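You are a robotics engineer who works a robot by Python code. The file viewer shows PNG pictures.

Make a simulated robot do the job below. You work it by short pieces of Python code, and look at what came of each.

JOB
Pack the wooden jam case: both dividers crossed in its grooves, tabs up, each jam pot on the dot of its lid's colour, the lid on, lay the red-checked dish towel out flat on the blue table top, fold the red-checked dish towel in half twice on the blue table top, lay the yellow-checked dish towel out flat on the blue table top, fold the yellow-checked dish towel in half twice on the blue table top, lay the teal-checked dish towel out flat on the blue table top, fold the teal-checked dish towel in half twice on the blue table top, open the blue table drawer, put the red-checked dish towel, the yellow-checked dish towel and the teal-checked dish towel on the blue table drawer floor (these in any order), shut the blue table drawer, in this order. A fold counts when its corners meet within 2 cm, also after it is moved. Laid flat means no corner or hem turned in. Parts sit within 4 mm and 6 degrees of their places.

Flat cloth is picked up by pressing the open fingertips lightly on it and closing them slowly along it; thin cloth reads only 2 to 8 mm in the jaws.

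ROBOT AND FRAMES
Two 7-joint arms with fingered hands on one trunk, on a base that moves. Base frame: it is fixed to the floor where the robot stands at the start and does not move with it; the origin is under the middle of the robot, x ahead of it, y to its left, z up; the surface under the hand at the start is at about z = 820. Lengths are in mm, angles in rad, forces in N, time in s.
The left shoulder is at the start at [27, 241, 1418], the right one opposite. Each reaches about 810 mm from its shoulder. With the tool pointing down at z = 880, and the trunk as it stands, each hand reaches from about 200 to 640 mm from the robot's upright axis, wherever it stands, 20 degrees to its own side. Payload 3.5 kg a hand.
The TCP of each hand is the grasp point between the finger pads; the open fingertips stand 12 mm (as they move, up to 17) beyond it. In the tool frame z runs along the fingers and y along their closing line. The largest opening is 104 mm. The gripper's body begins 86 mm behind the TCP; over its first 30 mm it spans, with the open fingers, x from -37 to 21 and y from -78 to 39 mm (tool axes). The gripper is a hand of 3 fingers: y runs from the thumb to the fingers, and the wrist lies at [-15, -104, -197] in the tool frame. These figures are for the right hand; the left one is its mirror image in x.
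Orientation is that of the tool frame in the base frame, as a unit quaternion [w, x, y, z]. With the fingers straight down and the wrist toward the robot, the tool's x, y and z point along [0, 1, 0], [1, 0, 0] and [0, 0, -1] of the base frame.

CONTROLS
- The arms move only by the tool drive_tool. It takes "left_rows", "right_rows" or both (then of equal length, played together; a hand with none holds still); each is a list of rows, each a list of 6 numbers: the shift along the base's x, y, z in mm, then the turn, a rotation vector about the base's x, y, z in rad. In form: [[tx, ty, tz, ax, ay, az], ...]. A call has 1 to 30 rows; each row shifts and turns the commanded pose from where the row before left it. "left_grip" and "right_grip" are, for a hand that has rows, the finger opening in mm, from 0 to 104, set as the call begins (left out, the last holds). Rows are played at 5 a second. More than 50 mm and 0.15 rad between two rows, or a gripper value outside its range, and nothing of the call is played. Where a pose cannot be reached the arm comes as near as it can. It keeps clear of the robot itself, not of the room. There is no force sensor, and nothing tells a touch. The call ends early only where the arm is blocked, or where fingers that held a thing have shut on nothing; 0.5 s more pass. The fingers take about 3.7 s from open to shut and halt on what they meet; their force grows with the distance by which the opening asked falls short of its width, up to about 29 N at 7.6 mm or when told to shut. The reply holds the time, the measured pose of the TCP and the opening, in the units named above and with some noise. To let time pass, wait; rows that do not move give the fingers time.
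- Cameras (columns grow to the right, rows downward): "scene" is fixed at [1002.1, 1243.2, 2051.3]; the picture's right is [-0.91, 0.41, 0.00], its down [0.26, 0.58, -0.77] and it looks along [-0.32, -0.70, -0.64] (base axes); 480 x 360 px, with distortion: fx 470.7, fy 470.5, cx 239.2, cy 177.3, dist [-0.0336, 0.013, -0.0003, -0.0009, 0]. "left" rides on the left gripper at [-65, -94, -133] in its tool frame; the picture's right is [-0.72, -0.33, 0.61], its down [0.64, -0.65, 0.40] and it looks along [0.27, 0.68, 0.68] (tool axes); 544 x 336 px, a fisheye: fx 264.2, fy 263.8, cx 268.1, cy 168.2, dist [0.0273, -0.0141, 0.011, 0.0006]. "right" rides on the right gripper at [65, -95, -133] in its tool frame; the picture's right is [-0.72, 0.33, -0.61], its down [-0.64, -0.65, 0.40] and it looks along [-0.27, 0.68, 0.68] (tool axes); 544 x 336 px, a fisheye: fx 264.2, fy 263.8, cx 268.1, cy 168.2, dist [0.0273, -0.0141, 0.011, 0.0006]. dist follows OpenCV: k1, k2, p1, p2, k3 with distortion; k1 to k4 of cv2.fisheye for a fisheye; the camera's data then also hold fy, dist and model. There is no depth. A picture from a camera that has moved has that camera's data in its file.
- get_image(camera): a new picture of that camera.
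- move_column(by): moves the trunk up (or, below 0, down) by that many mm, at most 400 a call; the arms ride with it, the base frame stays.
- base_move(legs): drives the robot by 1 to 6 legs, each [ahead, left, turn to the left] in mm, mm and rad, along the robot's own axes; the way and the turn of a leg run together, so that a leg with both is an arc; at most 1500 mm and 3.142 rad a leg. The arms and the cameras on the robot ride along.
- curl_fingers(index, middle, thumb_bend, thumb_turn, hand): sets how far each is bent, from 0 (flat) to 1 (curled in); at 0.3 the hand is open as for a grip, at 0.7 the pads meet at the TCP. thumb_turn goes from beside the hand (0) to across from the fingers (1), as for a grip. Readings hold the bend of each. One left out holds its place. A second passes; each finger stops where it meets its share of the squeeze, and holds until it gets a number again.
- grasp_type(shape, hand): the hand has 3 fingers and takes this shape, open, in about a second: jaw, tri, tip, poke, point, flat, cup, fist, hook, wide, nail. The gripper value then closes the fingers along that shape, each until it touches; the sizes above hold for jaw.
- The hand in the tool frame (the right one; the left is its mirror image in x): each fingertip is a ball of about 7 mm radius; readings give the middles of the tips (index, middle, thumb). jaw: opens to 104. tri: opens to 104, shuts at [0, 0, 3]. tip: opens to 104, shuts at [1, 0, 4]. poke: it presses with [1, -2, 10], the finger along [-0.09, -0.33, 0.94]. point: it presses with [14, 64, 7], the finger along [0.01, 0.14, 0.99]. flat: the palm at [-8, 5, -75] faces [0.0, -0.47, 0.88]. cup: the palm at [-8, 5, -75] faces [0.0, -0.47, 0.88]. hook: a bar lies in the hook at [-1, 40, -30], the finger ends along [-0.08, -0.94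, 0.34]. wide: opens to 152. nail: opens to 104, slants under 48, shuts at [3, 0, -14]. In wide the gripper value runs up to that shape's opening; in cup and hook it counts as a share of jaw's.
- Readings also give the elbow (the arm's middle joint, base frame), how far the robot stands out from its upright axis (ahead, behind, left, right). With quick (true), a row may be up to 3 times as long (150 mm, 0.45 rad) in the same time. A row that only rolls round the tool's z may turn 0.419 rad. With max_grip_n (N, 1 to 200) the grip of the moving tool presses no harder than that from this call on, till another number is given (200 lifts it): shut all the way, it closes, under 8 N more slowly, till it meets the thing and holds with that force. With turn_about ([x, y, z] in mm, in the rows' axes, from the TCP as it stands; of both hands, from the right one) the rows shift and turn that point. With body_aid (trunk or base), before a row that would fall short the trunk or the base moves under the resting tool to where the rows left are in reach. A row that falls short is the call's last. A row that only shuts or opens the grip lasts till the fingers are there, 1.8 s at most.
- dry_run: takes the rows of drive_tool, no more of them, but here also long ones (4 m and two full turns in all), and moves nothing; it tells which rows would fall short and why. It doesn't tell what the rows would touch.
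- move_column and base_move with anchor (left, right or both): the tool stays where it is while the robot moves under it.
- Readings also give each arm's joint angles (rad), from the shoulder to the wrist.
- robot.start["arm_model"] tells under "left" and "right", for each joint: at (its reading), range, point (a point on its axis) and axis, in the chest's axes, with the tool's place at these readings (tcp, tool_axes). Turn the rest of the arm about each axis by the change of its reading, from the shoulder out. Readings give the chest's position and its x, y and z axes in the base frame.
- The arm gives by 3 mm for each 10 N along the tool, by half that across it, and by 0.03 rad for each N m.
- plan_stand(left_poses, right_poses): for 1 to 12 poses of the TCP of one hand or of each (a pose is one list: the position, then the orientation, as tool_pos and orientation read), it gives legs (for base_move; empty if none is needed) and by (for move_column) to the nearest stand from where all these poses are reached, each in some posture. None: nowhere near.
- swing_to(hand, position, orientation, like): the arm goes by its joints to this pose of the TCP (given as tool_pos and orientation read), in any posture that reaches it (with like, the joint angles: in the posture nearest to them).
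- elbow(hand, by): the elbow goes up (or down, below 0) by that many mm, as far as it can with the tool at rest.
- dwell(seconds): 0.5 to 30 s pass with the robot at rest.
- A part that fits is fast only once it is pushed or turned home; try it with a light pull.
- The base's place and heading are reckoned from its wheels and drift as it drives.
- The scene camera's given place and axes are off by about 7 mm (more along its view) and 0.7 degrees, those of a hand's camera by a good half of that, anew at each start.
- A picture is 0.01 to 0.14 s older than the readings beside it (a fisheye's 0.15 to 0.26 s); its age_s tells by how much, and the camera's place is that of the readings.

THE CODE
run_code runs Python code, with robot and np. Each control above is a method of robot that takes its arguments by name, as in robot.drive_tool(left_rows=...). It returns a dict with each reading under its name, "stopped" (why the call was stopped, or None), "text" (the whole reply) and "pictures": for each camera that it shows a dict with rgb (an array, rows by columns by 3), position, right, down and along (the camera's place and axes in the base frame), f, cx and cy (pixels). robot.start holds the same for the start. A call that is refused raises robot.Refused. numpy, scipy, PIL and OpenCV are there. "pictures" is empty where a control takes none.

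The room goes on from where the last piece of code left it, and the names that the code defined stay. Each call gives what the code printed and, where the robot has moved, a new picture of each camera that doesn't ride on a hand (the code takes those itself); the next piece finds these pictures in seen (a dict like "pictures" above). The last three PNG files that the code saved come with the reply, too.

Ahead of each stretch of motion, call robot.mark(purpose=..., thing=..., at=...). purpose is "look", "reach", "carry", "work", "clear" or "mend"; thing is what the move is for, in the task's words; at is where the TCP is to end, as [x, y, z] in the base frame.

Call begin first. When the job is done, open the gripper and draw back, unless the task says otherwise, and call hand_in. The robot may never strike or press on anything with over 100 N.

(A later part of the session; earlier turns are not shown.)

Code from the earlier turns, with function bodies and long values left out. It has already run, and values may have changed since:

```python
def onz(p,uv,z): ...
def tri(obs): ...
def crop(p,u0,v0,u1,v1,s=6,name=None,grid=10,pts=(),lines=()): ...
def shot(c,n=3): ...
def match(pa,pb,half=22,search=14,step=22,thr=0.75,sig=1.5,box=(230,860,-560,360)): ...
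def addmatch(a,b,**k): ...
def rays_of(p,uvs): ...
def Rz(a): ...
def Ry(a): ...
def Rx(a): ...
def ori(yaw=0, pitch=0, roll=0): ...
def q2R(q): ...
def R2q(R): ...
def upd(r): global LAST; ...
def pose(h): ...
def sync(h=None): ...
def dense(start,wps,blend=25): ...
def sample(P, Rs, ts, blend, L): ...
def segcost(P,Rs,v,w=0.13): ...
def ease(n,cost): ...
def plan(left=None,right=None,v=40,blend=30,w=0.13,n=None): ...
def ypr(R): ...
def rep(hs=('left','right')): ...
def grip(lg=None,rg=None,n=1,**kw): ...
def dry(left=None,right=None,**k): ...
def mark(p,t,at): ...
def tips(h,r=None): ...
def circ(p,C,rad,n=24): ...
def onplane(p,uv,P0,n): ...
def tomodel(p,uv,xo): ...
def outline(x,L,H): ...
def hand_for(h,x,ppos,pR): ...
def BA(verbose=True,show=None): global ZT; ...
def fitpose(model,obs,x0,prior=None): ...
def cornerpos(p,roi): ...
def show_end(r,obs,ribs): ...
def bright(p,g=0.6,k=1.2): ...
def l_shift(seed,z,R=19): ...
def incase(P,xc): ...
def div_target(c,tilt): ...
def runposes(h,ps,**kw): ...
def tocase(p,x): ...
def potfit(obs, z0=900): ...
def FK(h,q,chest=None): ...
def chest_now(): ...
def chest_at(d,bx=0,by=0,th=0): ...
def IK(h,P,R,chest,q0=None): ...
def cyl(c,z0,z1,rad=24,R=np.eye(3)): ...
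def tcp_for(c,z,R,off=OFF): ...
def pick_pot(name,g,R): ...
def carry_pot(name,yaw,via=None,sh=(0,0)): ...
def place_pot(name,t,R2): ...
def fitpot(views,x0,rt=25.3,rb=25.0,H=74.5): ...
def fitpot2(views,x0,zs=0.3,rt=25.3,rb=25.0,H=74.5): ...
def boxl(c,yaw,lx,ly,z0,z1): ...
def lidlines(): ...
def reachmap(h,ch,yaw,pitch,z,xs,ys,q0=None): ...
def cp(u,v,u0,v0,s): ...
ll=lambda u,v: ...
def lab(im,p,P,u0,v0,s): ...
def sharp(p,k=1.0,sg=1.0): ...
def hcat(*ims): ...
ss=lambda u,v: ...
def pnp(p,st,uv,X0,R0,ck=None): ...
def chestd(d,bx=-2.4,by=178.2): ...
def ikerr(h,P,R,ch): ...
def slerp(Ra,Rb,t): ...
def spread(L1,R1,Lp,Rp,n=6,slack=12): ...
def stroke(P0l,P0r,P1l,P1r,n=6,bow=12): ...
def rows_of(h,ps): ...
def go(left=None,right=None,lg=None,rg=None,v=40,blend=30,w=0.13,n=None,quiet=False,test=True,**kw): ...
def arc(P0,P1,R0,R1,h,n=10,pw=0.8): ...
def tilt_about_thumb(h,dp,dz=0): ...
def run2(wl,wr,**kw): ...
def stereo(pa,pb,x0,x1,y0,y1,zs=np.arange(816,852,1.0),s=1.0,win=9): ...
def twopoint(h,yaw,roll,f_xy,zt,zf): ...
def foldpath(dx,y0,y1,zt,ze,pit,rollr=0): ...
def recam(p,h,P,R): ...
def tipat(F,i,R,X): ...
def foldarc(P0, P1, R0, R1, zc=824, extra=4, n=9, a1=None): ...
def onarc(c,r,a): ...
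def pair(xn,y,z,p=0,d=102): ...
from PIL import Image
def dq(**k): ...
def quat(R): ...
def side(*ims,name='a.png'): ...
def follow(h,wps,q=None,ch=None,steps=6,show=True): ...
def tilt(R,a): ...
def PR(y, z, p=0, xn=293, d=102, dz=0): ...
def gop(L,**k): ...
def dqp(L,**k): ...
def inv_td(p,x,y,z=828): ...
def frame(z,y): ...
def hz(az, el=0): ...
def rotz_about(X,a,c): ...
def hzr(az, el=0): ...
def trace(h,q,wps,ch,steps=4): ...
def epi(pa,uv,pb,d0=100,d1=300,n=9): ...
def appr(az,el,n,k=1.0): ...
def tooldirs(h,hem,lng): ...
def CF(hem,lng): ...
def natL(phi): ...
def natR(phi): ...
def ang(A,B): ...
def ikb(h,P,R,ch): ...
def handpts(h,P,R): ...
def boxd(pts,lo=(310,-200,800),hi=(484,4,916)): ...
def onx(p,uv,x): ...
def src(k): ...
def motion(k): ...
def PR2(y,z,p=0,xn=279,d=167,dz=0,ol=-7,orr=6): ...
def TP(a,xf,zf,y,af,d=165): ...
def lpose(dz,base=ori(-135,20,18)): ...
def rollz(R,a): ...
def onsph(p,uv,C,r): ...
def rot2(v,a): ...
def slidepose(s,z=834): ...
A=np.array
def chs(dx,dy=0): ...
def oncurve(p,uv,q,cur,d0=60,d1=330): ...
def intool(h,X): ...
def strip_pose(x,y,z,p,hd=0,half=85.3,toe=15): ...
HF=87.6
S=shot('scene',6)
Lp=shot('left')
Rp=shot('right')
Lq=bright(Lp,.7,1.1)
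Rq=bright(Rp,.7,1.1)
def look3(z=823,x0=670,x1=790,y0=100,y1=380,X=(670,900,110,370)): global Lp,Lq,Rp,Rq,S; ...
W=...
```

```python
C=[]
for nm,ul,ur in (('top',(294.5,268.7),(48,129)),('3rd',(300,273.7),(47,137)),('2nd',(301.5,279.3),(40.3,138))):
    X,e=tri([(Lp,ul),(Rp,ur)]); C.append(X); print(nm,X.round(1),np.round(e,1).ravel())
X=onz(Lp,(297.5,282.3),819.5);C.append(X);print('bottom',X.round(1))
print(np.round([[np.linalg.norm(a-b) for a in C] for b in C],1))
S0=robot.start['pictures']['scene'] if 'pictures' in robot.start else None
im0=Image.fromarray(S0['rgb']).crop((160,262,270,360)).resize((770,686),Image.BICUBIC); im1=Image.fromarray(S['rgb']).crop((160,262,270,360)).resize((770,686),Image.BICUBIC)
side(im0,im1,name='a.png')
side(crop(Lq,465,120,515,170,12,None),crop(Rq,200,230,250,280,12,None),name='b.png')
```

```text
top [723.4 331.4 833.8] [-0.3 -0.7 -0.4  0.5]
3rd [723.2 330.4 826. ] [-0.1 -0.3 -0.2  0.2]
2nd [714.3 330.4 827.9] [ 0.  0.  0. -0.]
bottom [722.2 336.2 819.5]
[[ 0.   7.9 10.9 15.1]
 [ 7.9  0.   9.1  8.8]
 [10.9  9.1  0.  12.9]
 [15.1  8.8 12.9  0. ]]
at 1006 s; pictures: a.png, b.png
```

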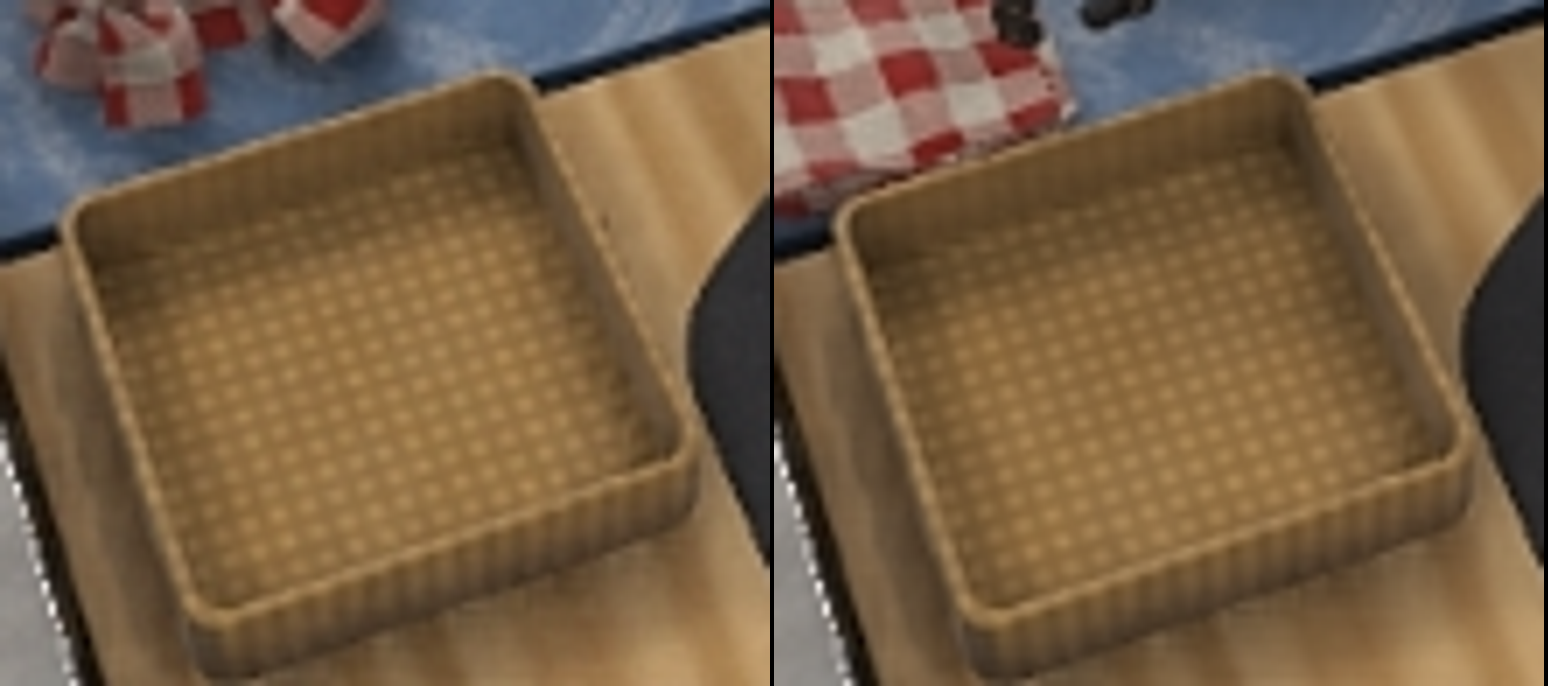

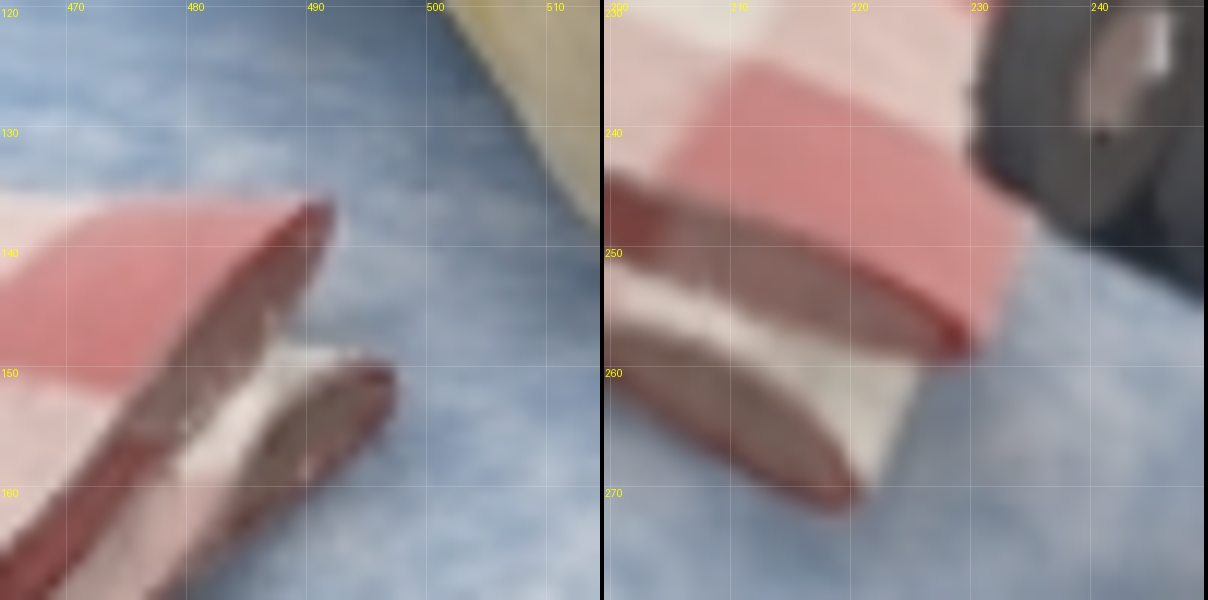

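```python
S=shot('scene',10);Lp=shot('left',4);Rp=shot('right',4)
side(crop(sharp(S),130,188,200,240,12,None),crop(Rp,215,225,440,336,4,None),name='a.png')
crop(Lp,455,25,544,165,7,'b.png')
print(pose('right')[0],Rp['position'],Lp['position'])
```

```text
[705.7 134.8 886.5] [552.7  164.51 973.98] [567.85 299.24 971.08]
at 1006 s; pictures: a.png, b.png
```

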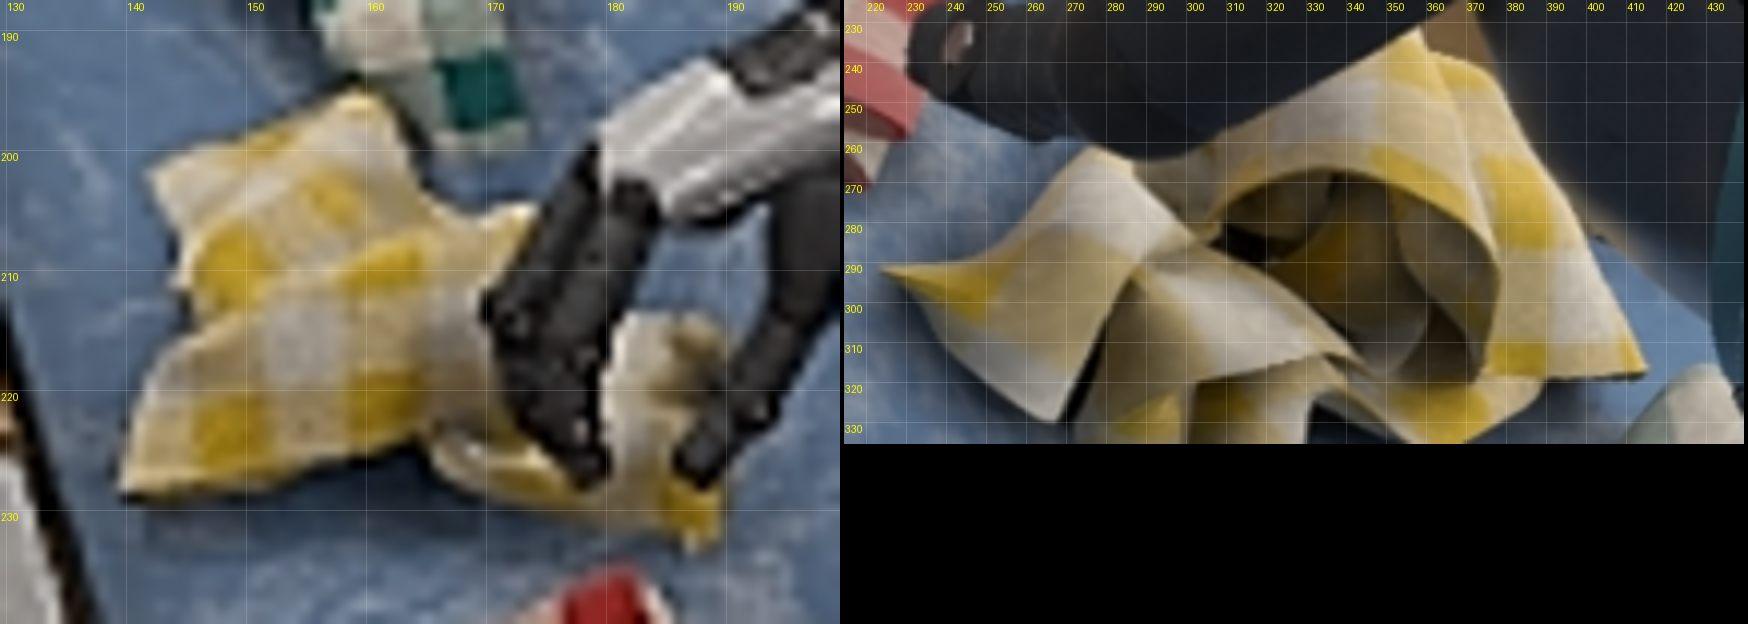

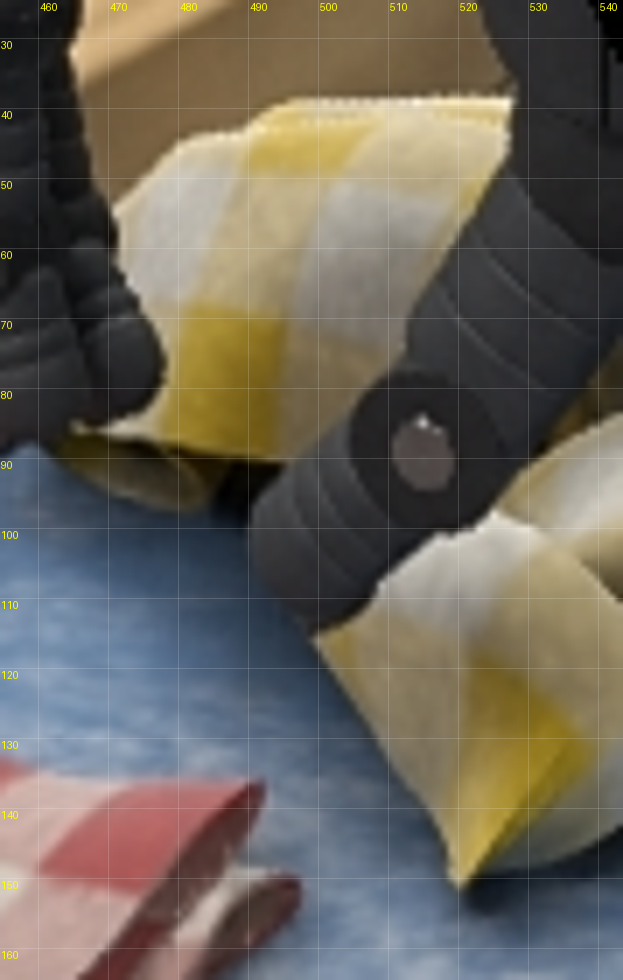

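```python
X,e=tri([(Lp,(520.3,151.5)),(Rp,(223.5,291.5))]);print(X.round(1),np.round(e,1).ravel())
X,e=tri([(Lp,(525,97.5)),(Rp,(276.5,261))]);print('peak',X.round(1),np.round(e,1).ravel())
X,e=tri([(Lp,(539,131)),(Rp,(248,304))]);print('ycheck corner',X.round(1),np.round(e,1).ravel())
X,e=tri([(Lp,(521,117)),(Rp,(258,287))]);print('ycheck corner2',X.round(1),np.round(e,1).ravel())
print(onz(Rp,(414.5,317.5),821),onz(Rp,(267,329.5),821))
import linecache
ks=sorted([k for k in linecache.cache if 'code' in k],key=lambda s:int(''.join(c for c in s if c.isdigit()) or 0))
print(ks[-3:],len(ks))
```

```text
[685.  123.9 825.6] [-0.3 -0.4 -0.3  0.5]
peak [685.9 108.1 869.7] [-2.3 -3.7 -2.8  4.2]
ycheck corner [673.2 108.3 838.9] [ 0.3  0.3  0.2 -0.4]
ycheck corner2 [691.7 104.1 843.5] [ 1.9  2.4  1.7 -3.2]
[ 765.58 -145.82  821.  ] [672.3   82.27 821.  ]
['code505', 'code506', 'code507'] 508
at 1006 s; pictures: none, as the robot has not moved
```

```python
RY=ori(0,12,-25)
Lw=[(A([700,230,905.]),ori(-1,20,-20)),(A([682,132,880.]),RY)]
Rw=[(A([680,80,935.]),ori(5,20,12)),(A([640,-60,1000.]),ori(20,0,10))]
print(dq(left=Lw,right=Rw,v=25)); follow('left',Lw); follow('right',Rw)
mark('reach','yellow-checked dish towel',[684,113,833])
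go(left=Lw,right=Rw,lg=36,v=25,blend=20)
S=shot('scene',6);Lp=shot('left',4);Rp=shot('right',4)
crop(Rp,0,0,544,336,3,'a.png'); crop(Lp,0,0,544,336,3,'b.png')
```

```text
every row is in reach
   [700. 230. 905.] [ 1.13  0.38 -0.92  1.58  0.37 -1.    1.03] 0.0 [357. 512. 967.]
   [682. 132. 880.] [ 1.15  0.13 -0.96  1.39  0.35 -1.05  1.12] 0.0 [370. 438. 963.]
   [680.  80. 935.] [ 1.84  0.64 -1.83  1.73  0.59 -0.81  1.55] 0.0 [ 369. -216. 1137.]
   [ 640.  -60. 1000.] [ 2.06  0.89 -1.78  1.52  1.73 -0.93  0.32] 0.0 [ 314. -277. 1179.]
t 1008.6 rows 12 stopped None
left [680.3 132.7 881.4] [ -0.   12.3 -24.8] w 35.9 err [-1.7  0.7  1.4] [ 0.2 -0.3  0. ] q [1.15, 0.14, -0.96, 1.41, 0.34, -1.06, 1.12] elb [369.0, 440.0, 962.0]
right [ 638.8  -58.9 1000.9] [20.  -0.1 10.2] w 23.7 err [-1.2  1.1  0.9] [0.1 0.1 0. ] q [2.13, 0.88, -1.88, 1.52, 1.78, -0.89, 0.31] elb [312.0, -275.0, 1191.0]
at 1009 s; pictures: scene, a.png, b.png
```

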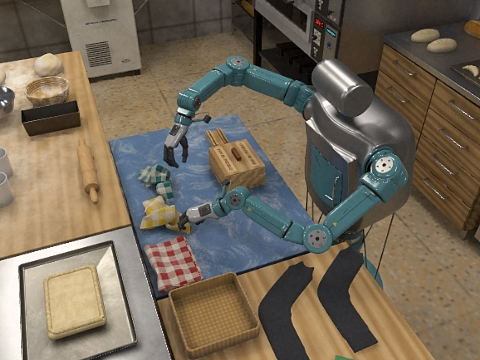

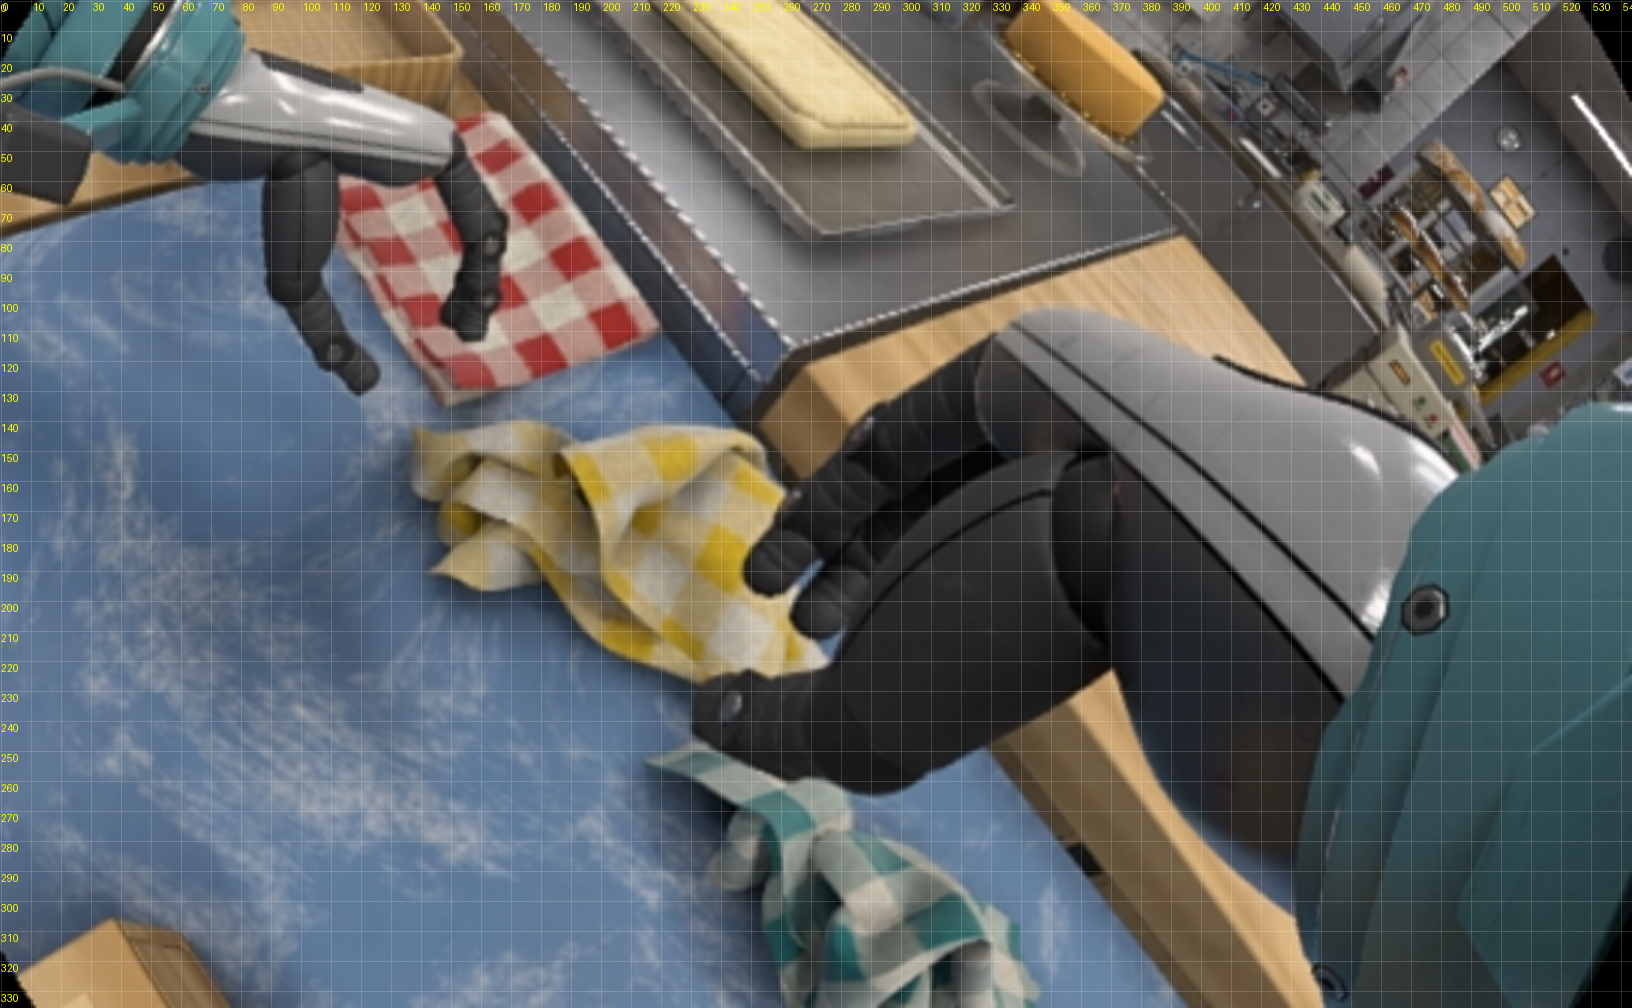

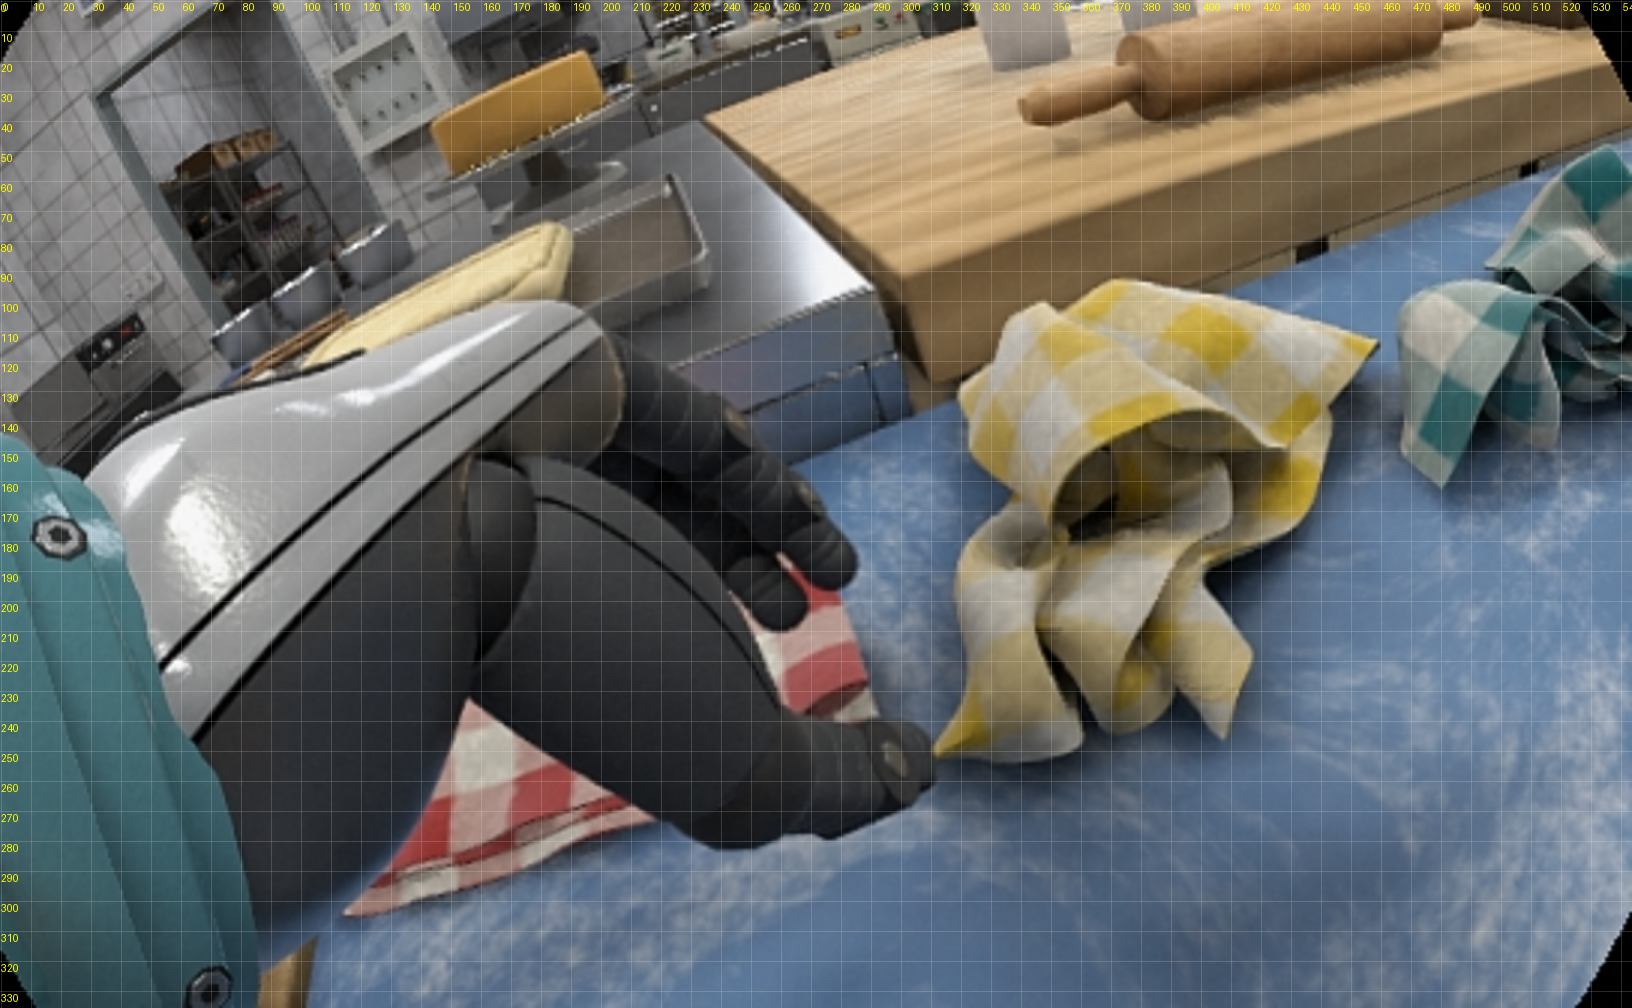

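```python
Lp=shot('left',8);Rp=shot('right',8)
side(crop(bright(sharp(Lp),.75,1.1),300,150,430,270,7,None),crop(bright(sharp(Rp),.75,1.1),130,130,220,225,8,None),name='a.png')
for nm,ul,ur in (('C1',(311,251.5),(138.5,142.3)),('C3',(408,246),(143,190.3)),('C2',(459.5,114.5),(278,220)),('p1',(360,246),(139,163)),('C3 side',(417,218),(162,196.5))):
    X,e=tri([(Lp,ul),(Rp,ur)]); print(nm,X.round(1),np.round(e,1).ravel())
```

```text
C1 [682.1 121.  827. ] [ 0.6  0.7  0.3 -0.4]
C3 [647.3  54.6 823.6] [-0.2 -0.2 -0.1  0.1]
C2 [742.9 -90.9 853.8] [-10.3 -12.1  -8.5  10. ]
p1 [662.   88.  833.6] [ 0.5  0.6  0.3 -0.3]
C3 side [663.2  33.3 825.8] [-0.2 -0.3 -0.1  0.2]
at 1009 s; pictures: a.png
```

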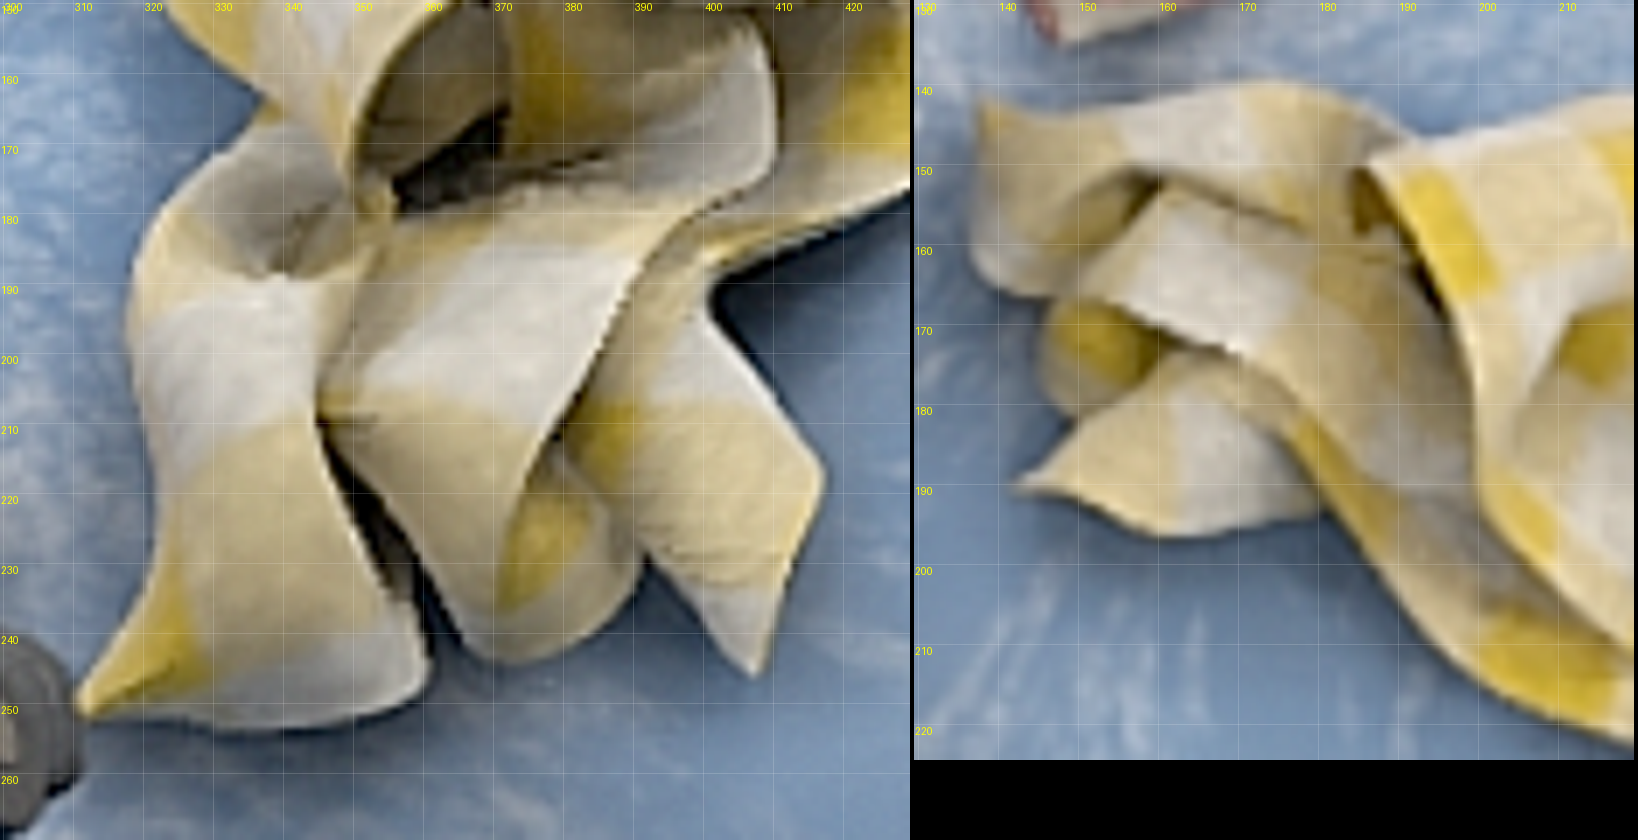

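```python
crop(bright(sharp(Lp),.8,1.05),310,85,470,200,10,'a.png')
crop(bright(sharp(Rp),.8,1.05),175,130,290,235,10,'b.png')
S=shot('scene',12);crop(sharp(S),134,190,196,238,20,'c.png')
```

```text
at 1009 s; pictures: a.png, b.png, c.png
```

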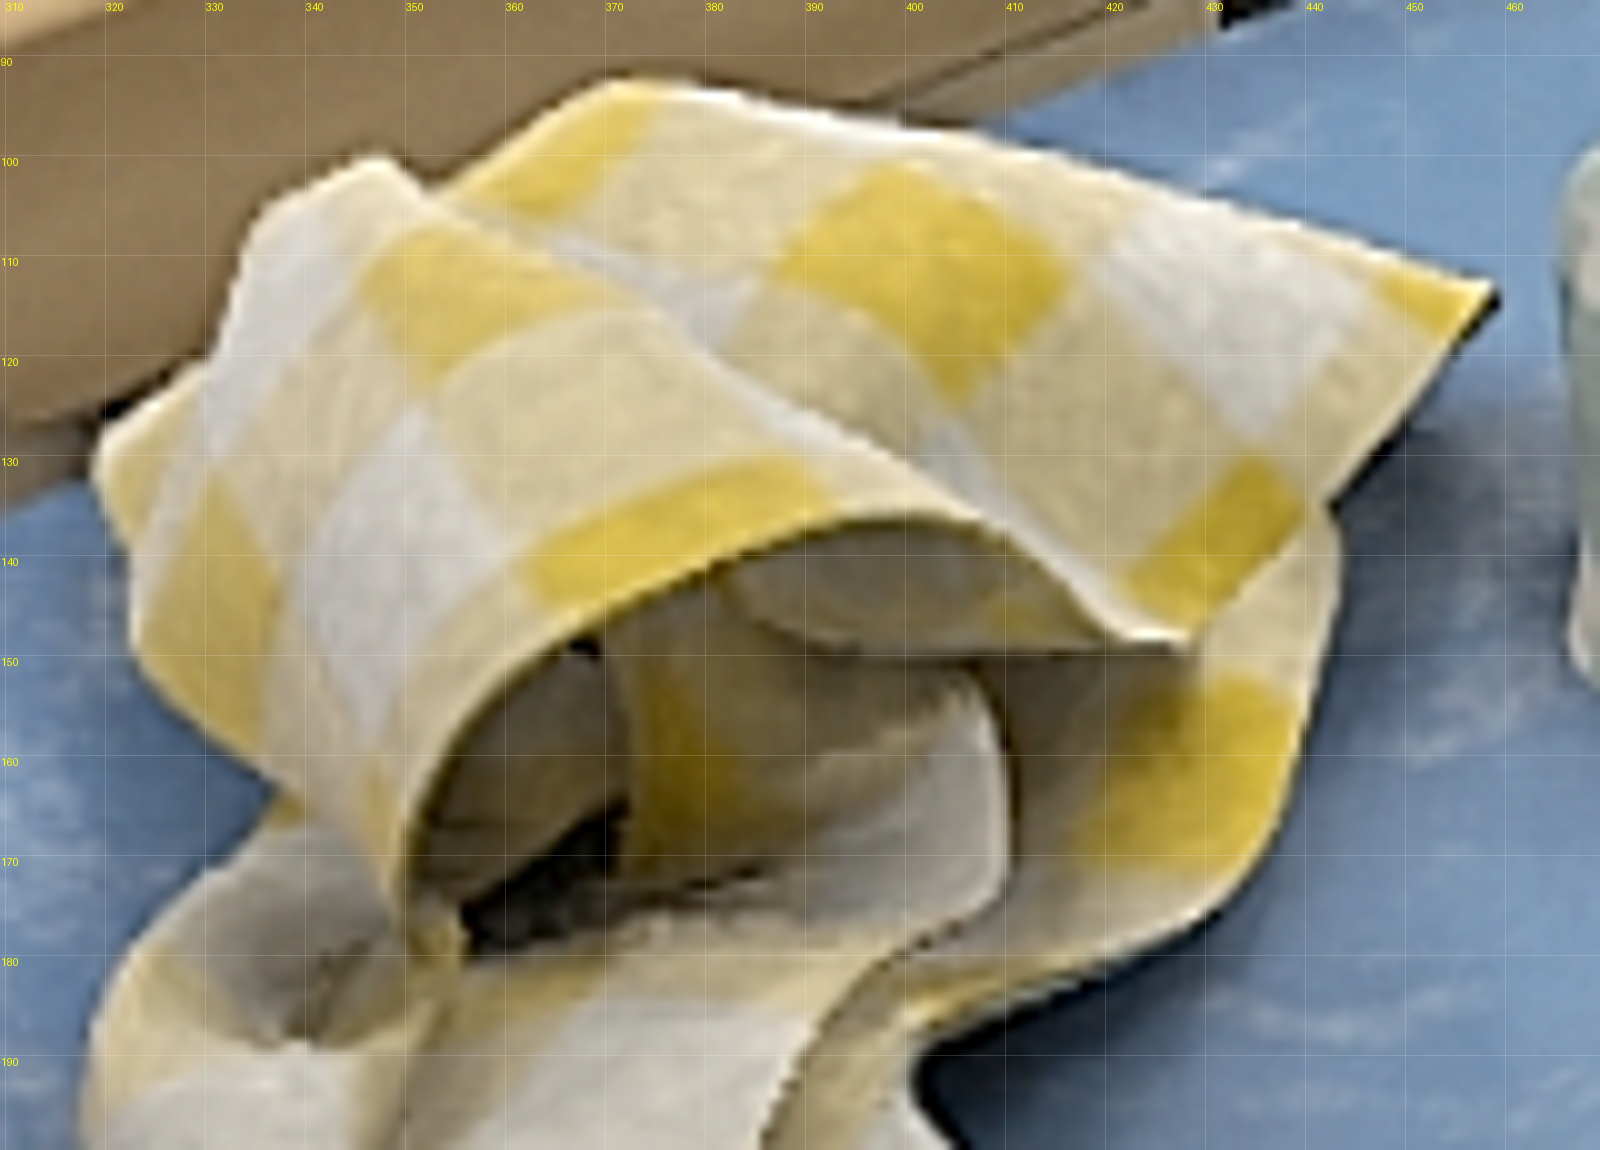

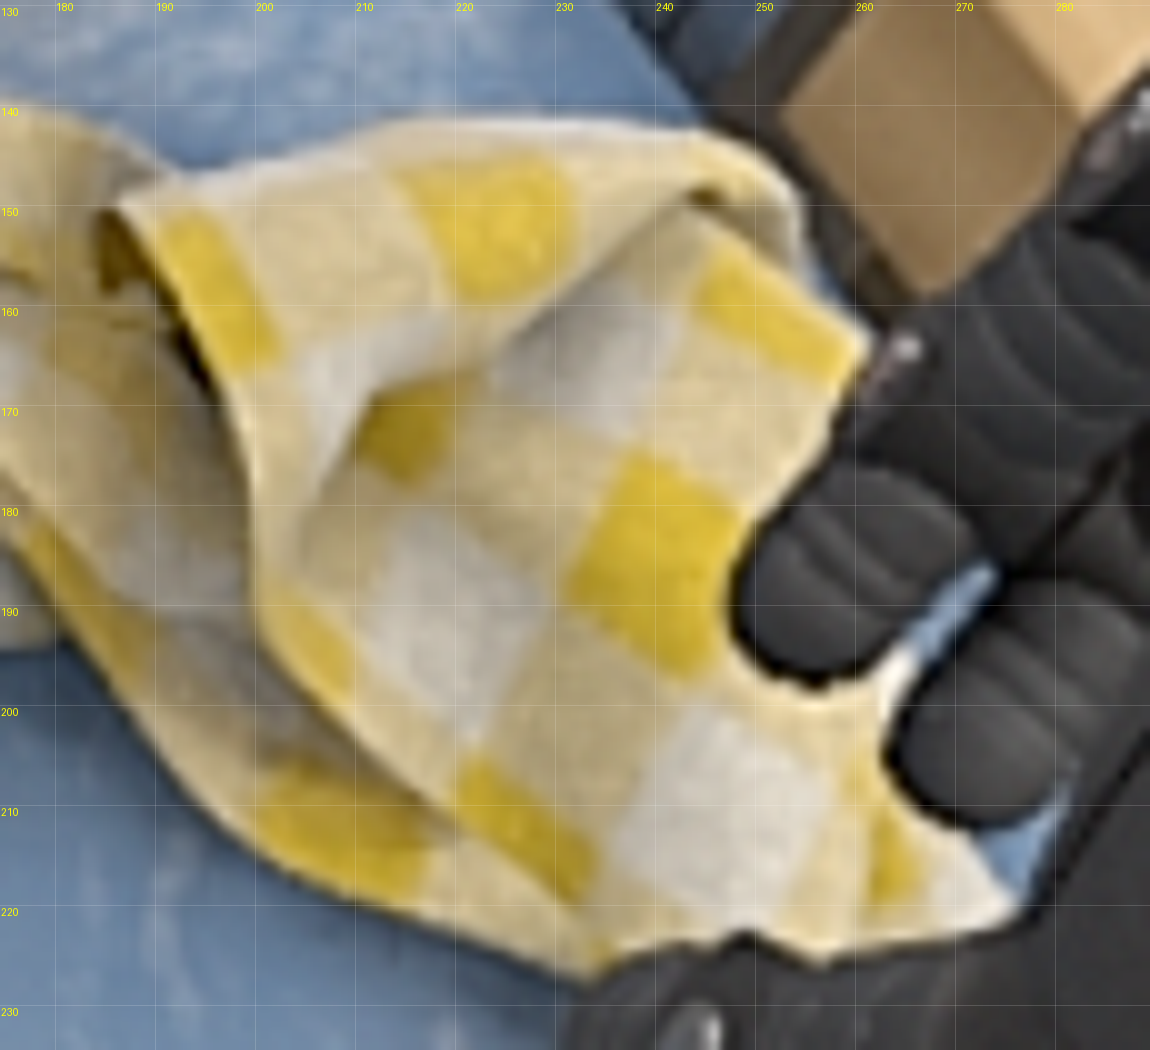

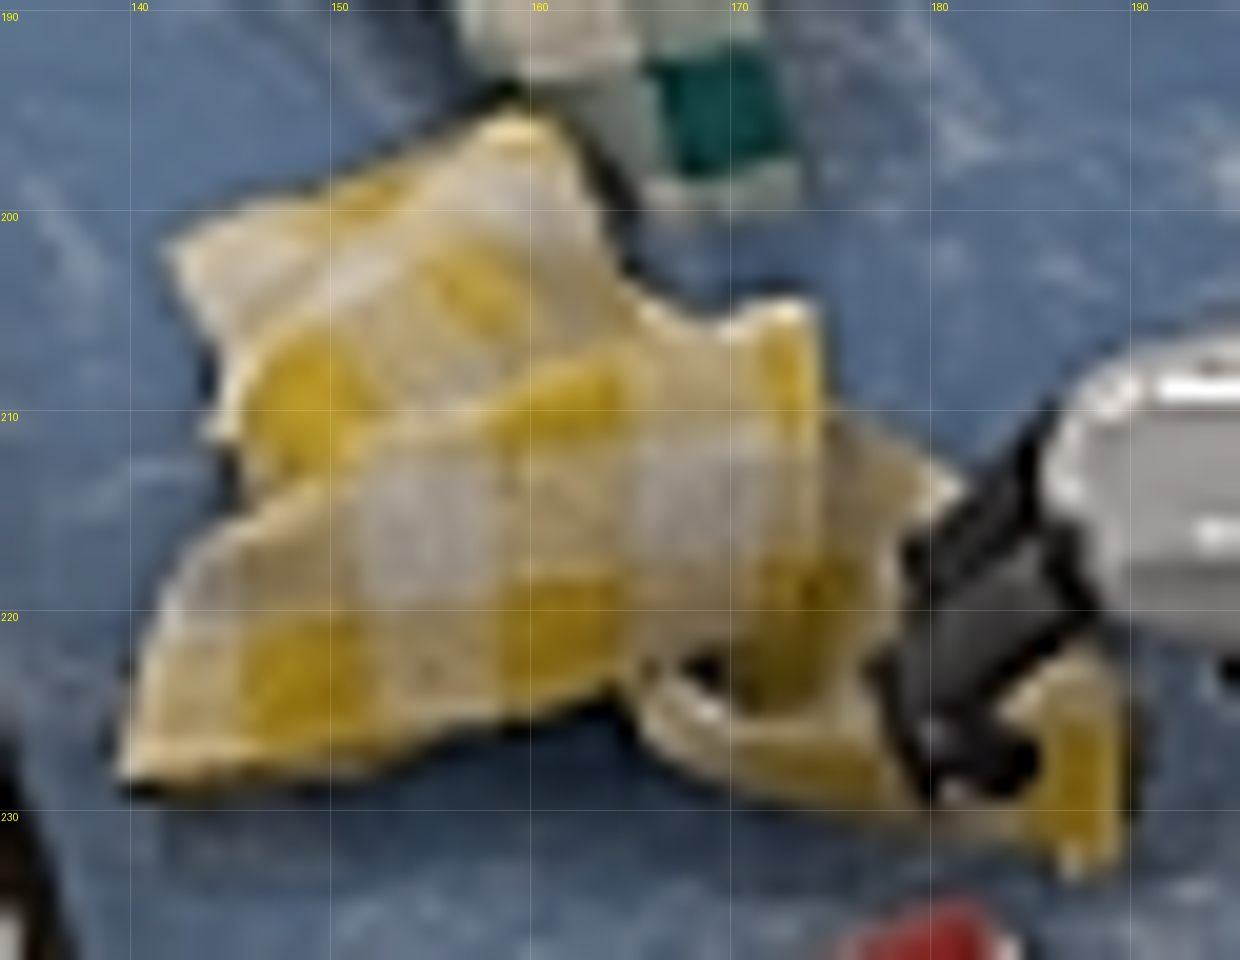

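```python
RY=ori(0,8,-10)
mark('reach','yellow-checked dish towel',[685,106,831])
go(left=[(A([685,108,858.]),RY),(A([685.5,106,830.5]),RY)],lg=29,v=10,blend=8)
print(tips('left'))
Lp=shot('left',3);Rp=shot('right',3)
side(crop(bright(Lp,.75,1.1),230,150,370,290,6,None),crop(bright(Rp,.75,1.1),100,100,200,200,8,None),name='a.png')
```

```text
t 1010.5 rows 8 stopped None
left [683.2 106.4 835.4] [ -0.    8.  -10.2] w 29.0 err [-2.3  0.4  4.9] [-0.2  0.  -0.1] q [1.33, -0.04, -1.25, 1.08, 0.4, -1.12, 1.21] elb [390.0, 383.0, 1006.0]
[[704.42 100.93 834.55]
 [704.85 116.47 832.28]
 [660.38 105.75 829.65]]
at 1011 s; pictures: scene, a.png
```

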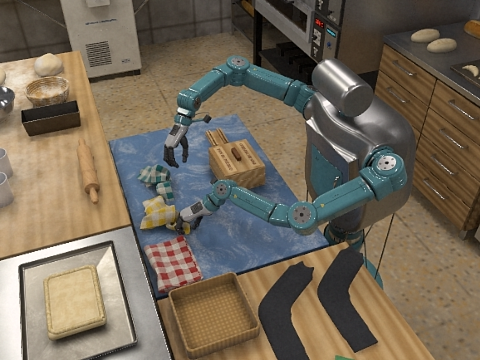

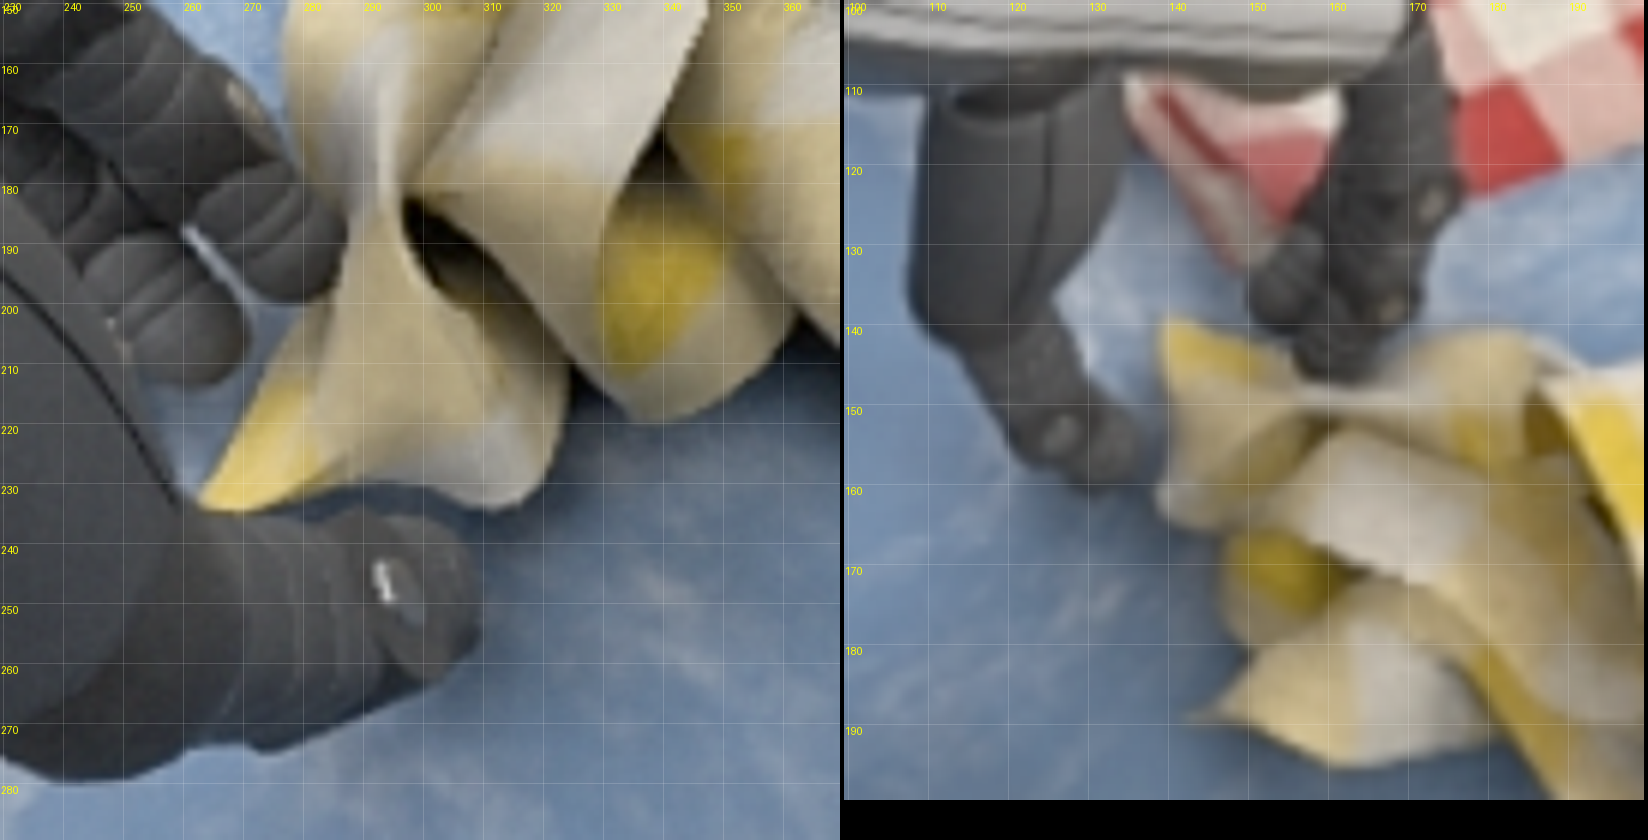

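```python
go(left=[(A([685.5,106,832.5]),RY)],lg=0,n=6,max_grip_n=26,quiet=True)
grip(lg=0,n=1)
mark('work','yellow-checked dish towel',[600,170,1010])
Lw=[(A([680,100,880.]),RY),(A([640,110,1010.]),ori(-10,15,-20))]
Rw=[(A([620,-80,1010.]),ori(25,0,15)),(A([560,-130,1040.]),ori(35,10,30))]
print(dq(left=Lw,right=Rw,v=20))
go(left=Lw,right=Rw,v=20)
S=shot('scene',4);Lp=shot('left',3);Rp=shot('right',3)
crop(S,120,120,260,280,6,'a.png')
side(Image.fromarray(Lp['rgb']),Image.fromarray(Rp['rgb']),name='b.png')
```

```text
t 1013.7 stopped None [('left', 0.0, [684.0, 106.7, 834.6])]
every row is in reach
t 1016.3 rows 11 stopped None
left [ 637.9  110.8 1012.1] [-10.1  15.  -20.2] w 0.0 err [-2.1  0.8  2.1] [-0.2  0.1 -0.2] q [1.51, 0.21, -1.11, 1.6, 0.66, -1.24, 1.16] elb [408.0, 459.0, 1059.0]
right [ 558.8 -129.4 1040.9] [35.  10.2 30.1] w 23.7 err [-1.2  0.6  0.9] [ 0.2 -0.1 -0. ] q [1.94, 1.22, -1.61, 1.45, 2.4, -1.12, -0.39] elb [240.0, -331.0, 1146.0]
at 1017 s; pictures: scene, a.png, b.png
```

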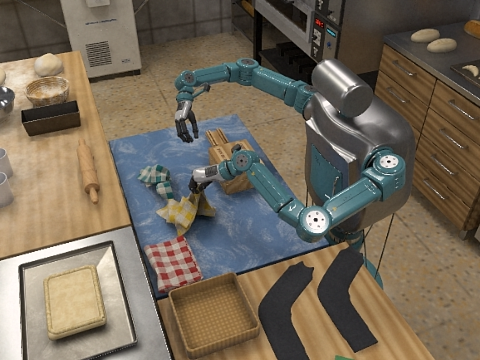

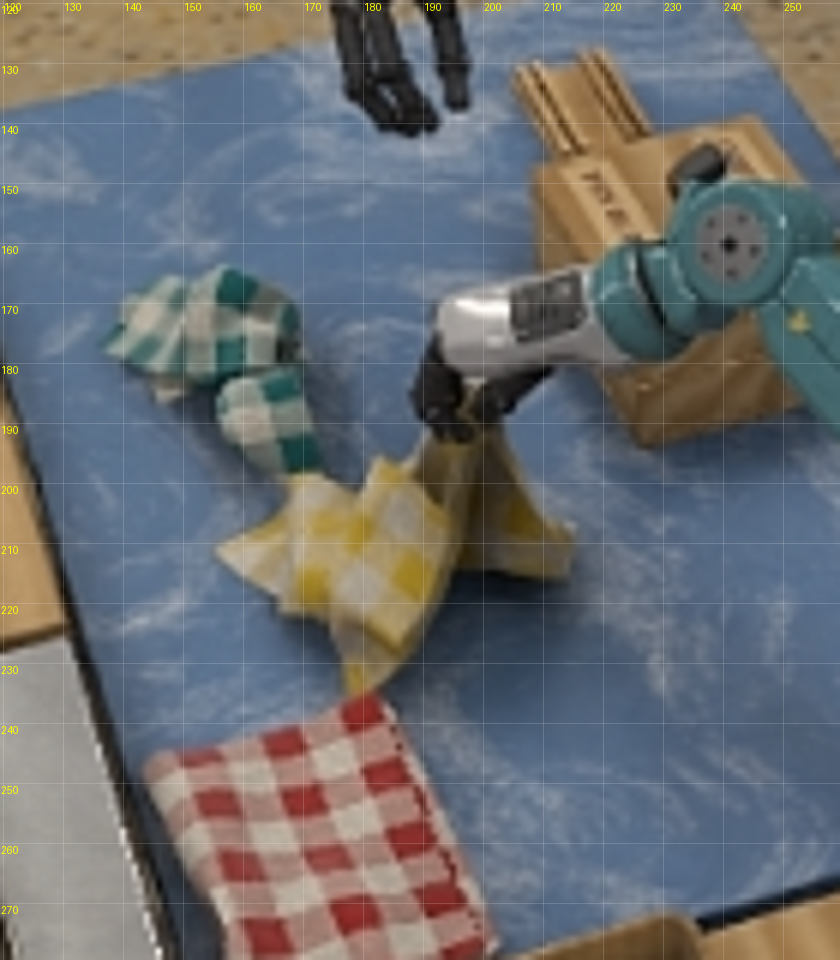

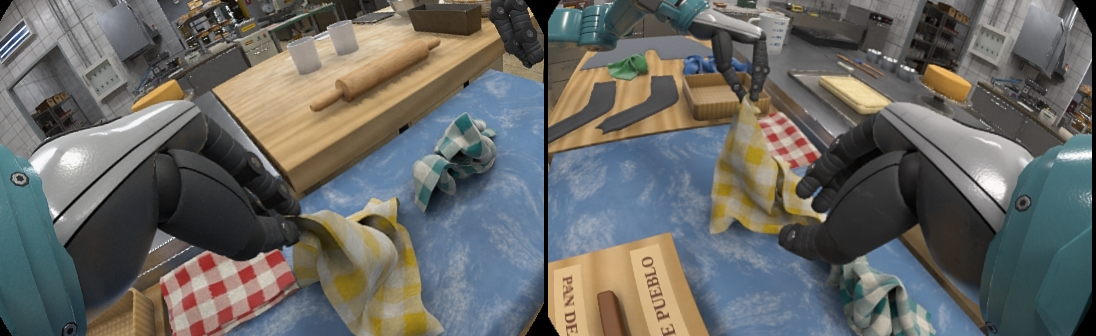

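```python
mark('work','yellow-checked dish towel',[540,170,1290])
Lw=[(A([615,70,1110.]),ori(-20,20,-30)),(A([590,90,1220.]),ori(-30,25,-35)),(A([545,170,1290.]),ori(-40,30,-35))]
Rw=[(A([540,-140,1045.]),ori(40,10,35)),(A([520,-130,1050.]),ori(40,10,45)),(A([510,-110,1050.]),ori(35,10,55))]
print(dq(left=Lw,right=Rw,v=20)); follow('left',Lw);follow('right',Rw)
go(left=Lw,right=Rw,v=22)
upd(robot.dwell(seconds=1.5))
S=shot('scene',4);Lp=shot('left',3);Rp=shot('right',3)
crop(S,130,80,290,280,5,'a.png')
side(Image.fromarray(Lp['rgb']),Image.fromarray(Rp['rgb']),name='b.png')
```

```text
every row is in reach
   [ 615.   70. 1110.] [ 1.59  0.17 -0.97  1.56  0.89 -1.11  1.  ] 0.0 [ 414.  450. 1086.]
   [ 590.   90. 1220.] [ 1.71  0.2  -0.79  1.48  1.23 -1.11  0.73] 0.0 [ 415.  461. 1127.]
   [ 545.  170. 1290.] [ 1.75  0.34 -0.6   1.53  1.54 -1.24  0.51] 0.0 [ 405.  507. 1143.]
   [ 540. -140. 1045.] [ 1.91  1.2  -1.59  1.35  2.52 -1.28 -0.48] 0.0 [ 244. -330. 1143.]
   [ 520. -130. 1050.] [ 1.86  1.21 -1.58  1.34  2.65 -1.33 -0.46] 0.0 [ 242. -331. 1136.]
   [ 510. -110. 1050.] [ 1.8   1.26 -1.59  1.43  2.77 -1.24 -0.4 ] 0.0 [ 230. -337. 1128.]
t 1020.9 rows 17 stopped None
left [ 543.4  170.6 1291.3] [-40.3  30.2 -34.7] w 0.0 err [-1.6  0.6  1.3] [ 0.  -0.3 -0.1] q [1.76, 0.35, -0.61, 1.53, 1.55, -1.23, 0.51] elb [404.0, 510.0, 1145.0]
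right [ 508.7 -109.4 1050.9] [34.8 10.  55.2] w 23.7 err [-1.3  0.6  0.9] [ 0.1  0.1 -0.1] q [1.82, 1.26, -1.6, 1.44, 2.78, -1.23, -0.39] elb [228.0, -338.0, 1128.0]
at 1024 s; pictures: scene, a.png, b.png
```

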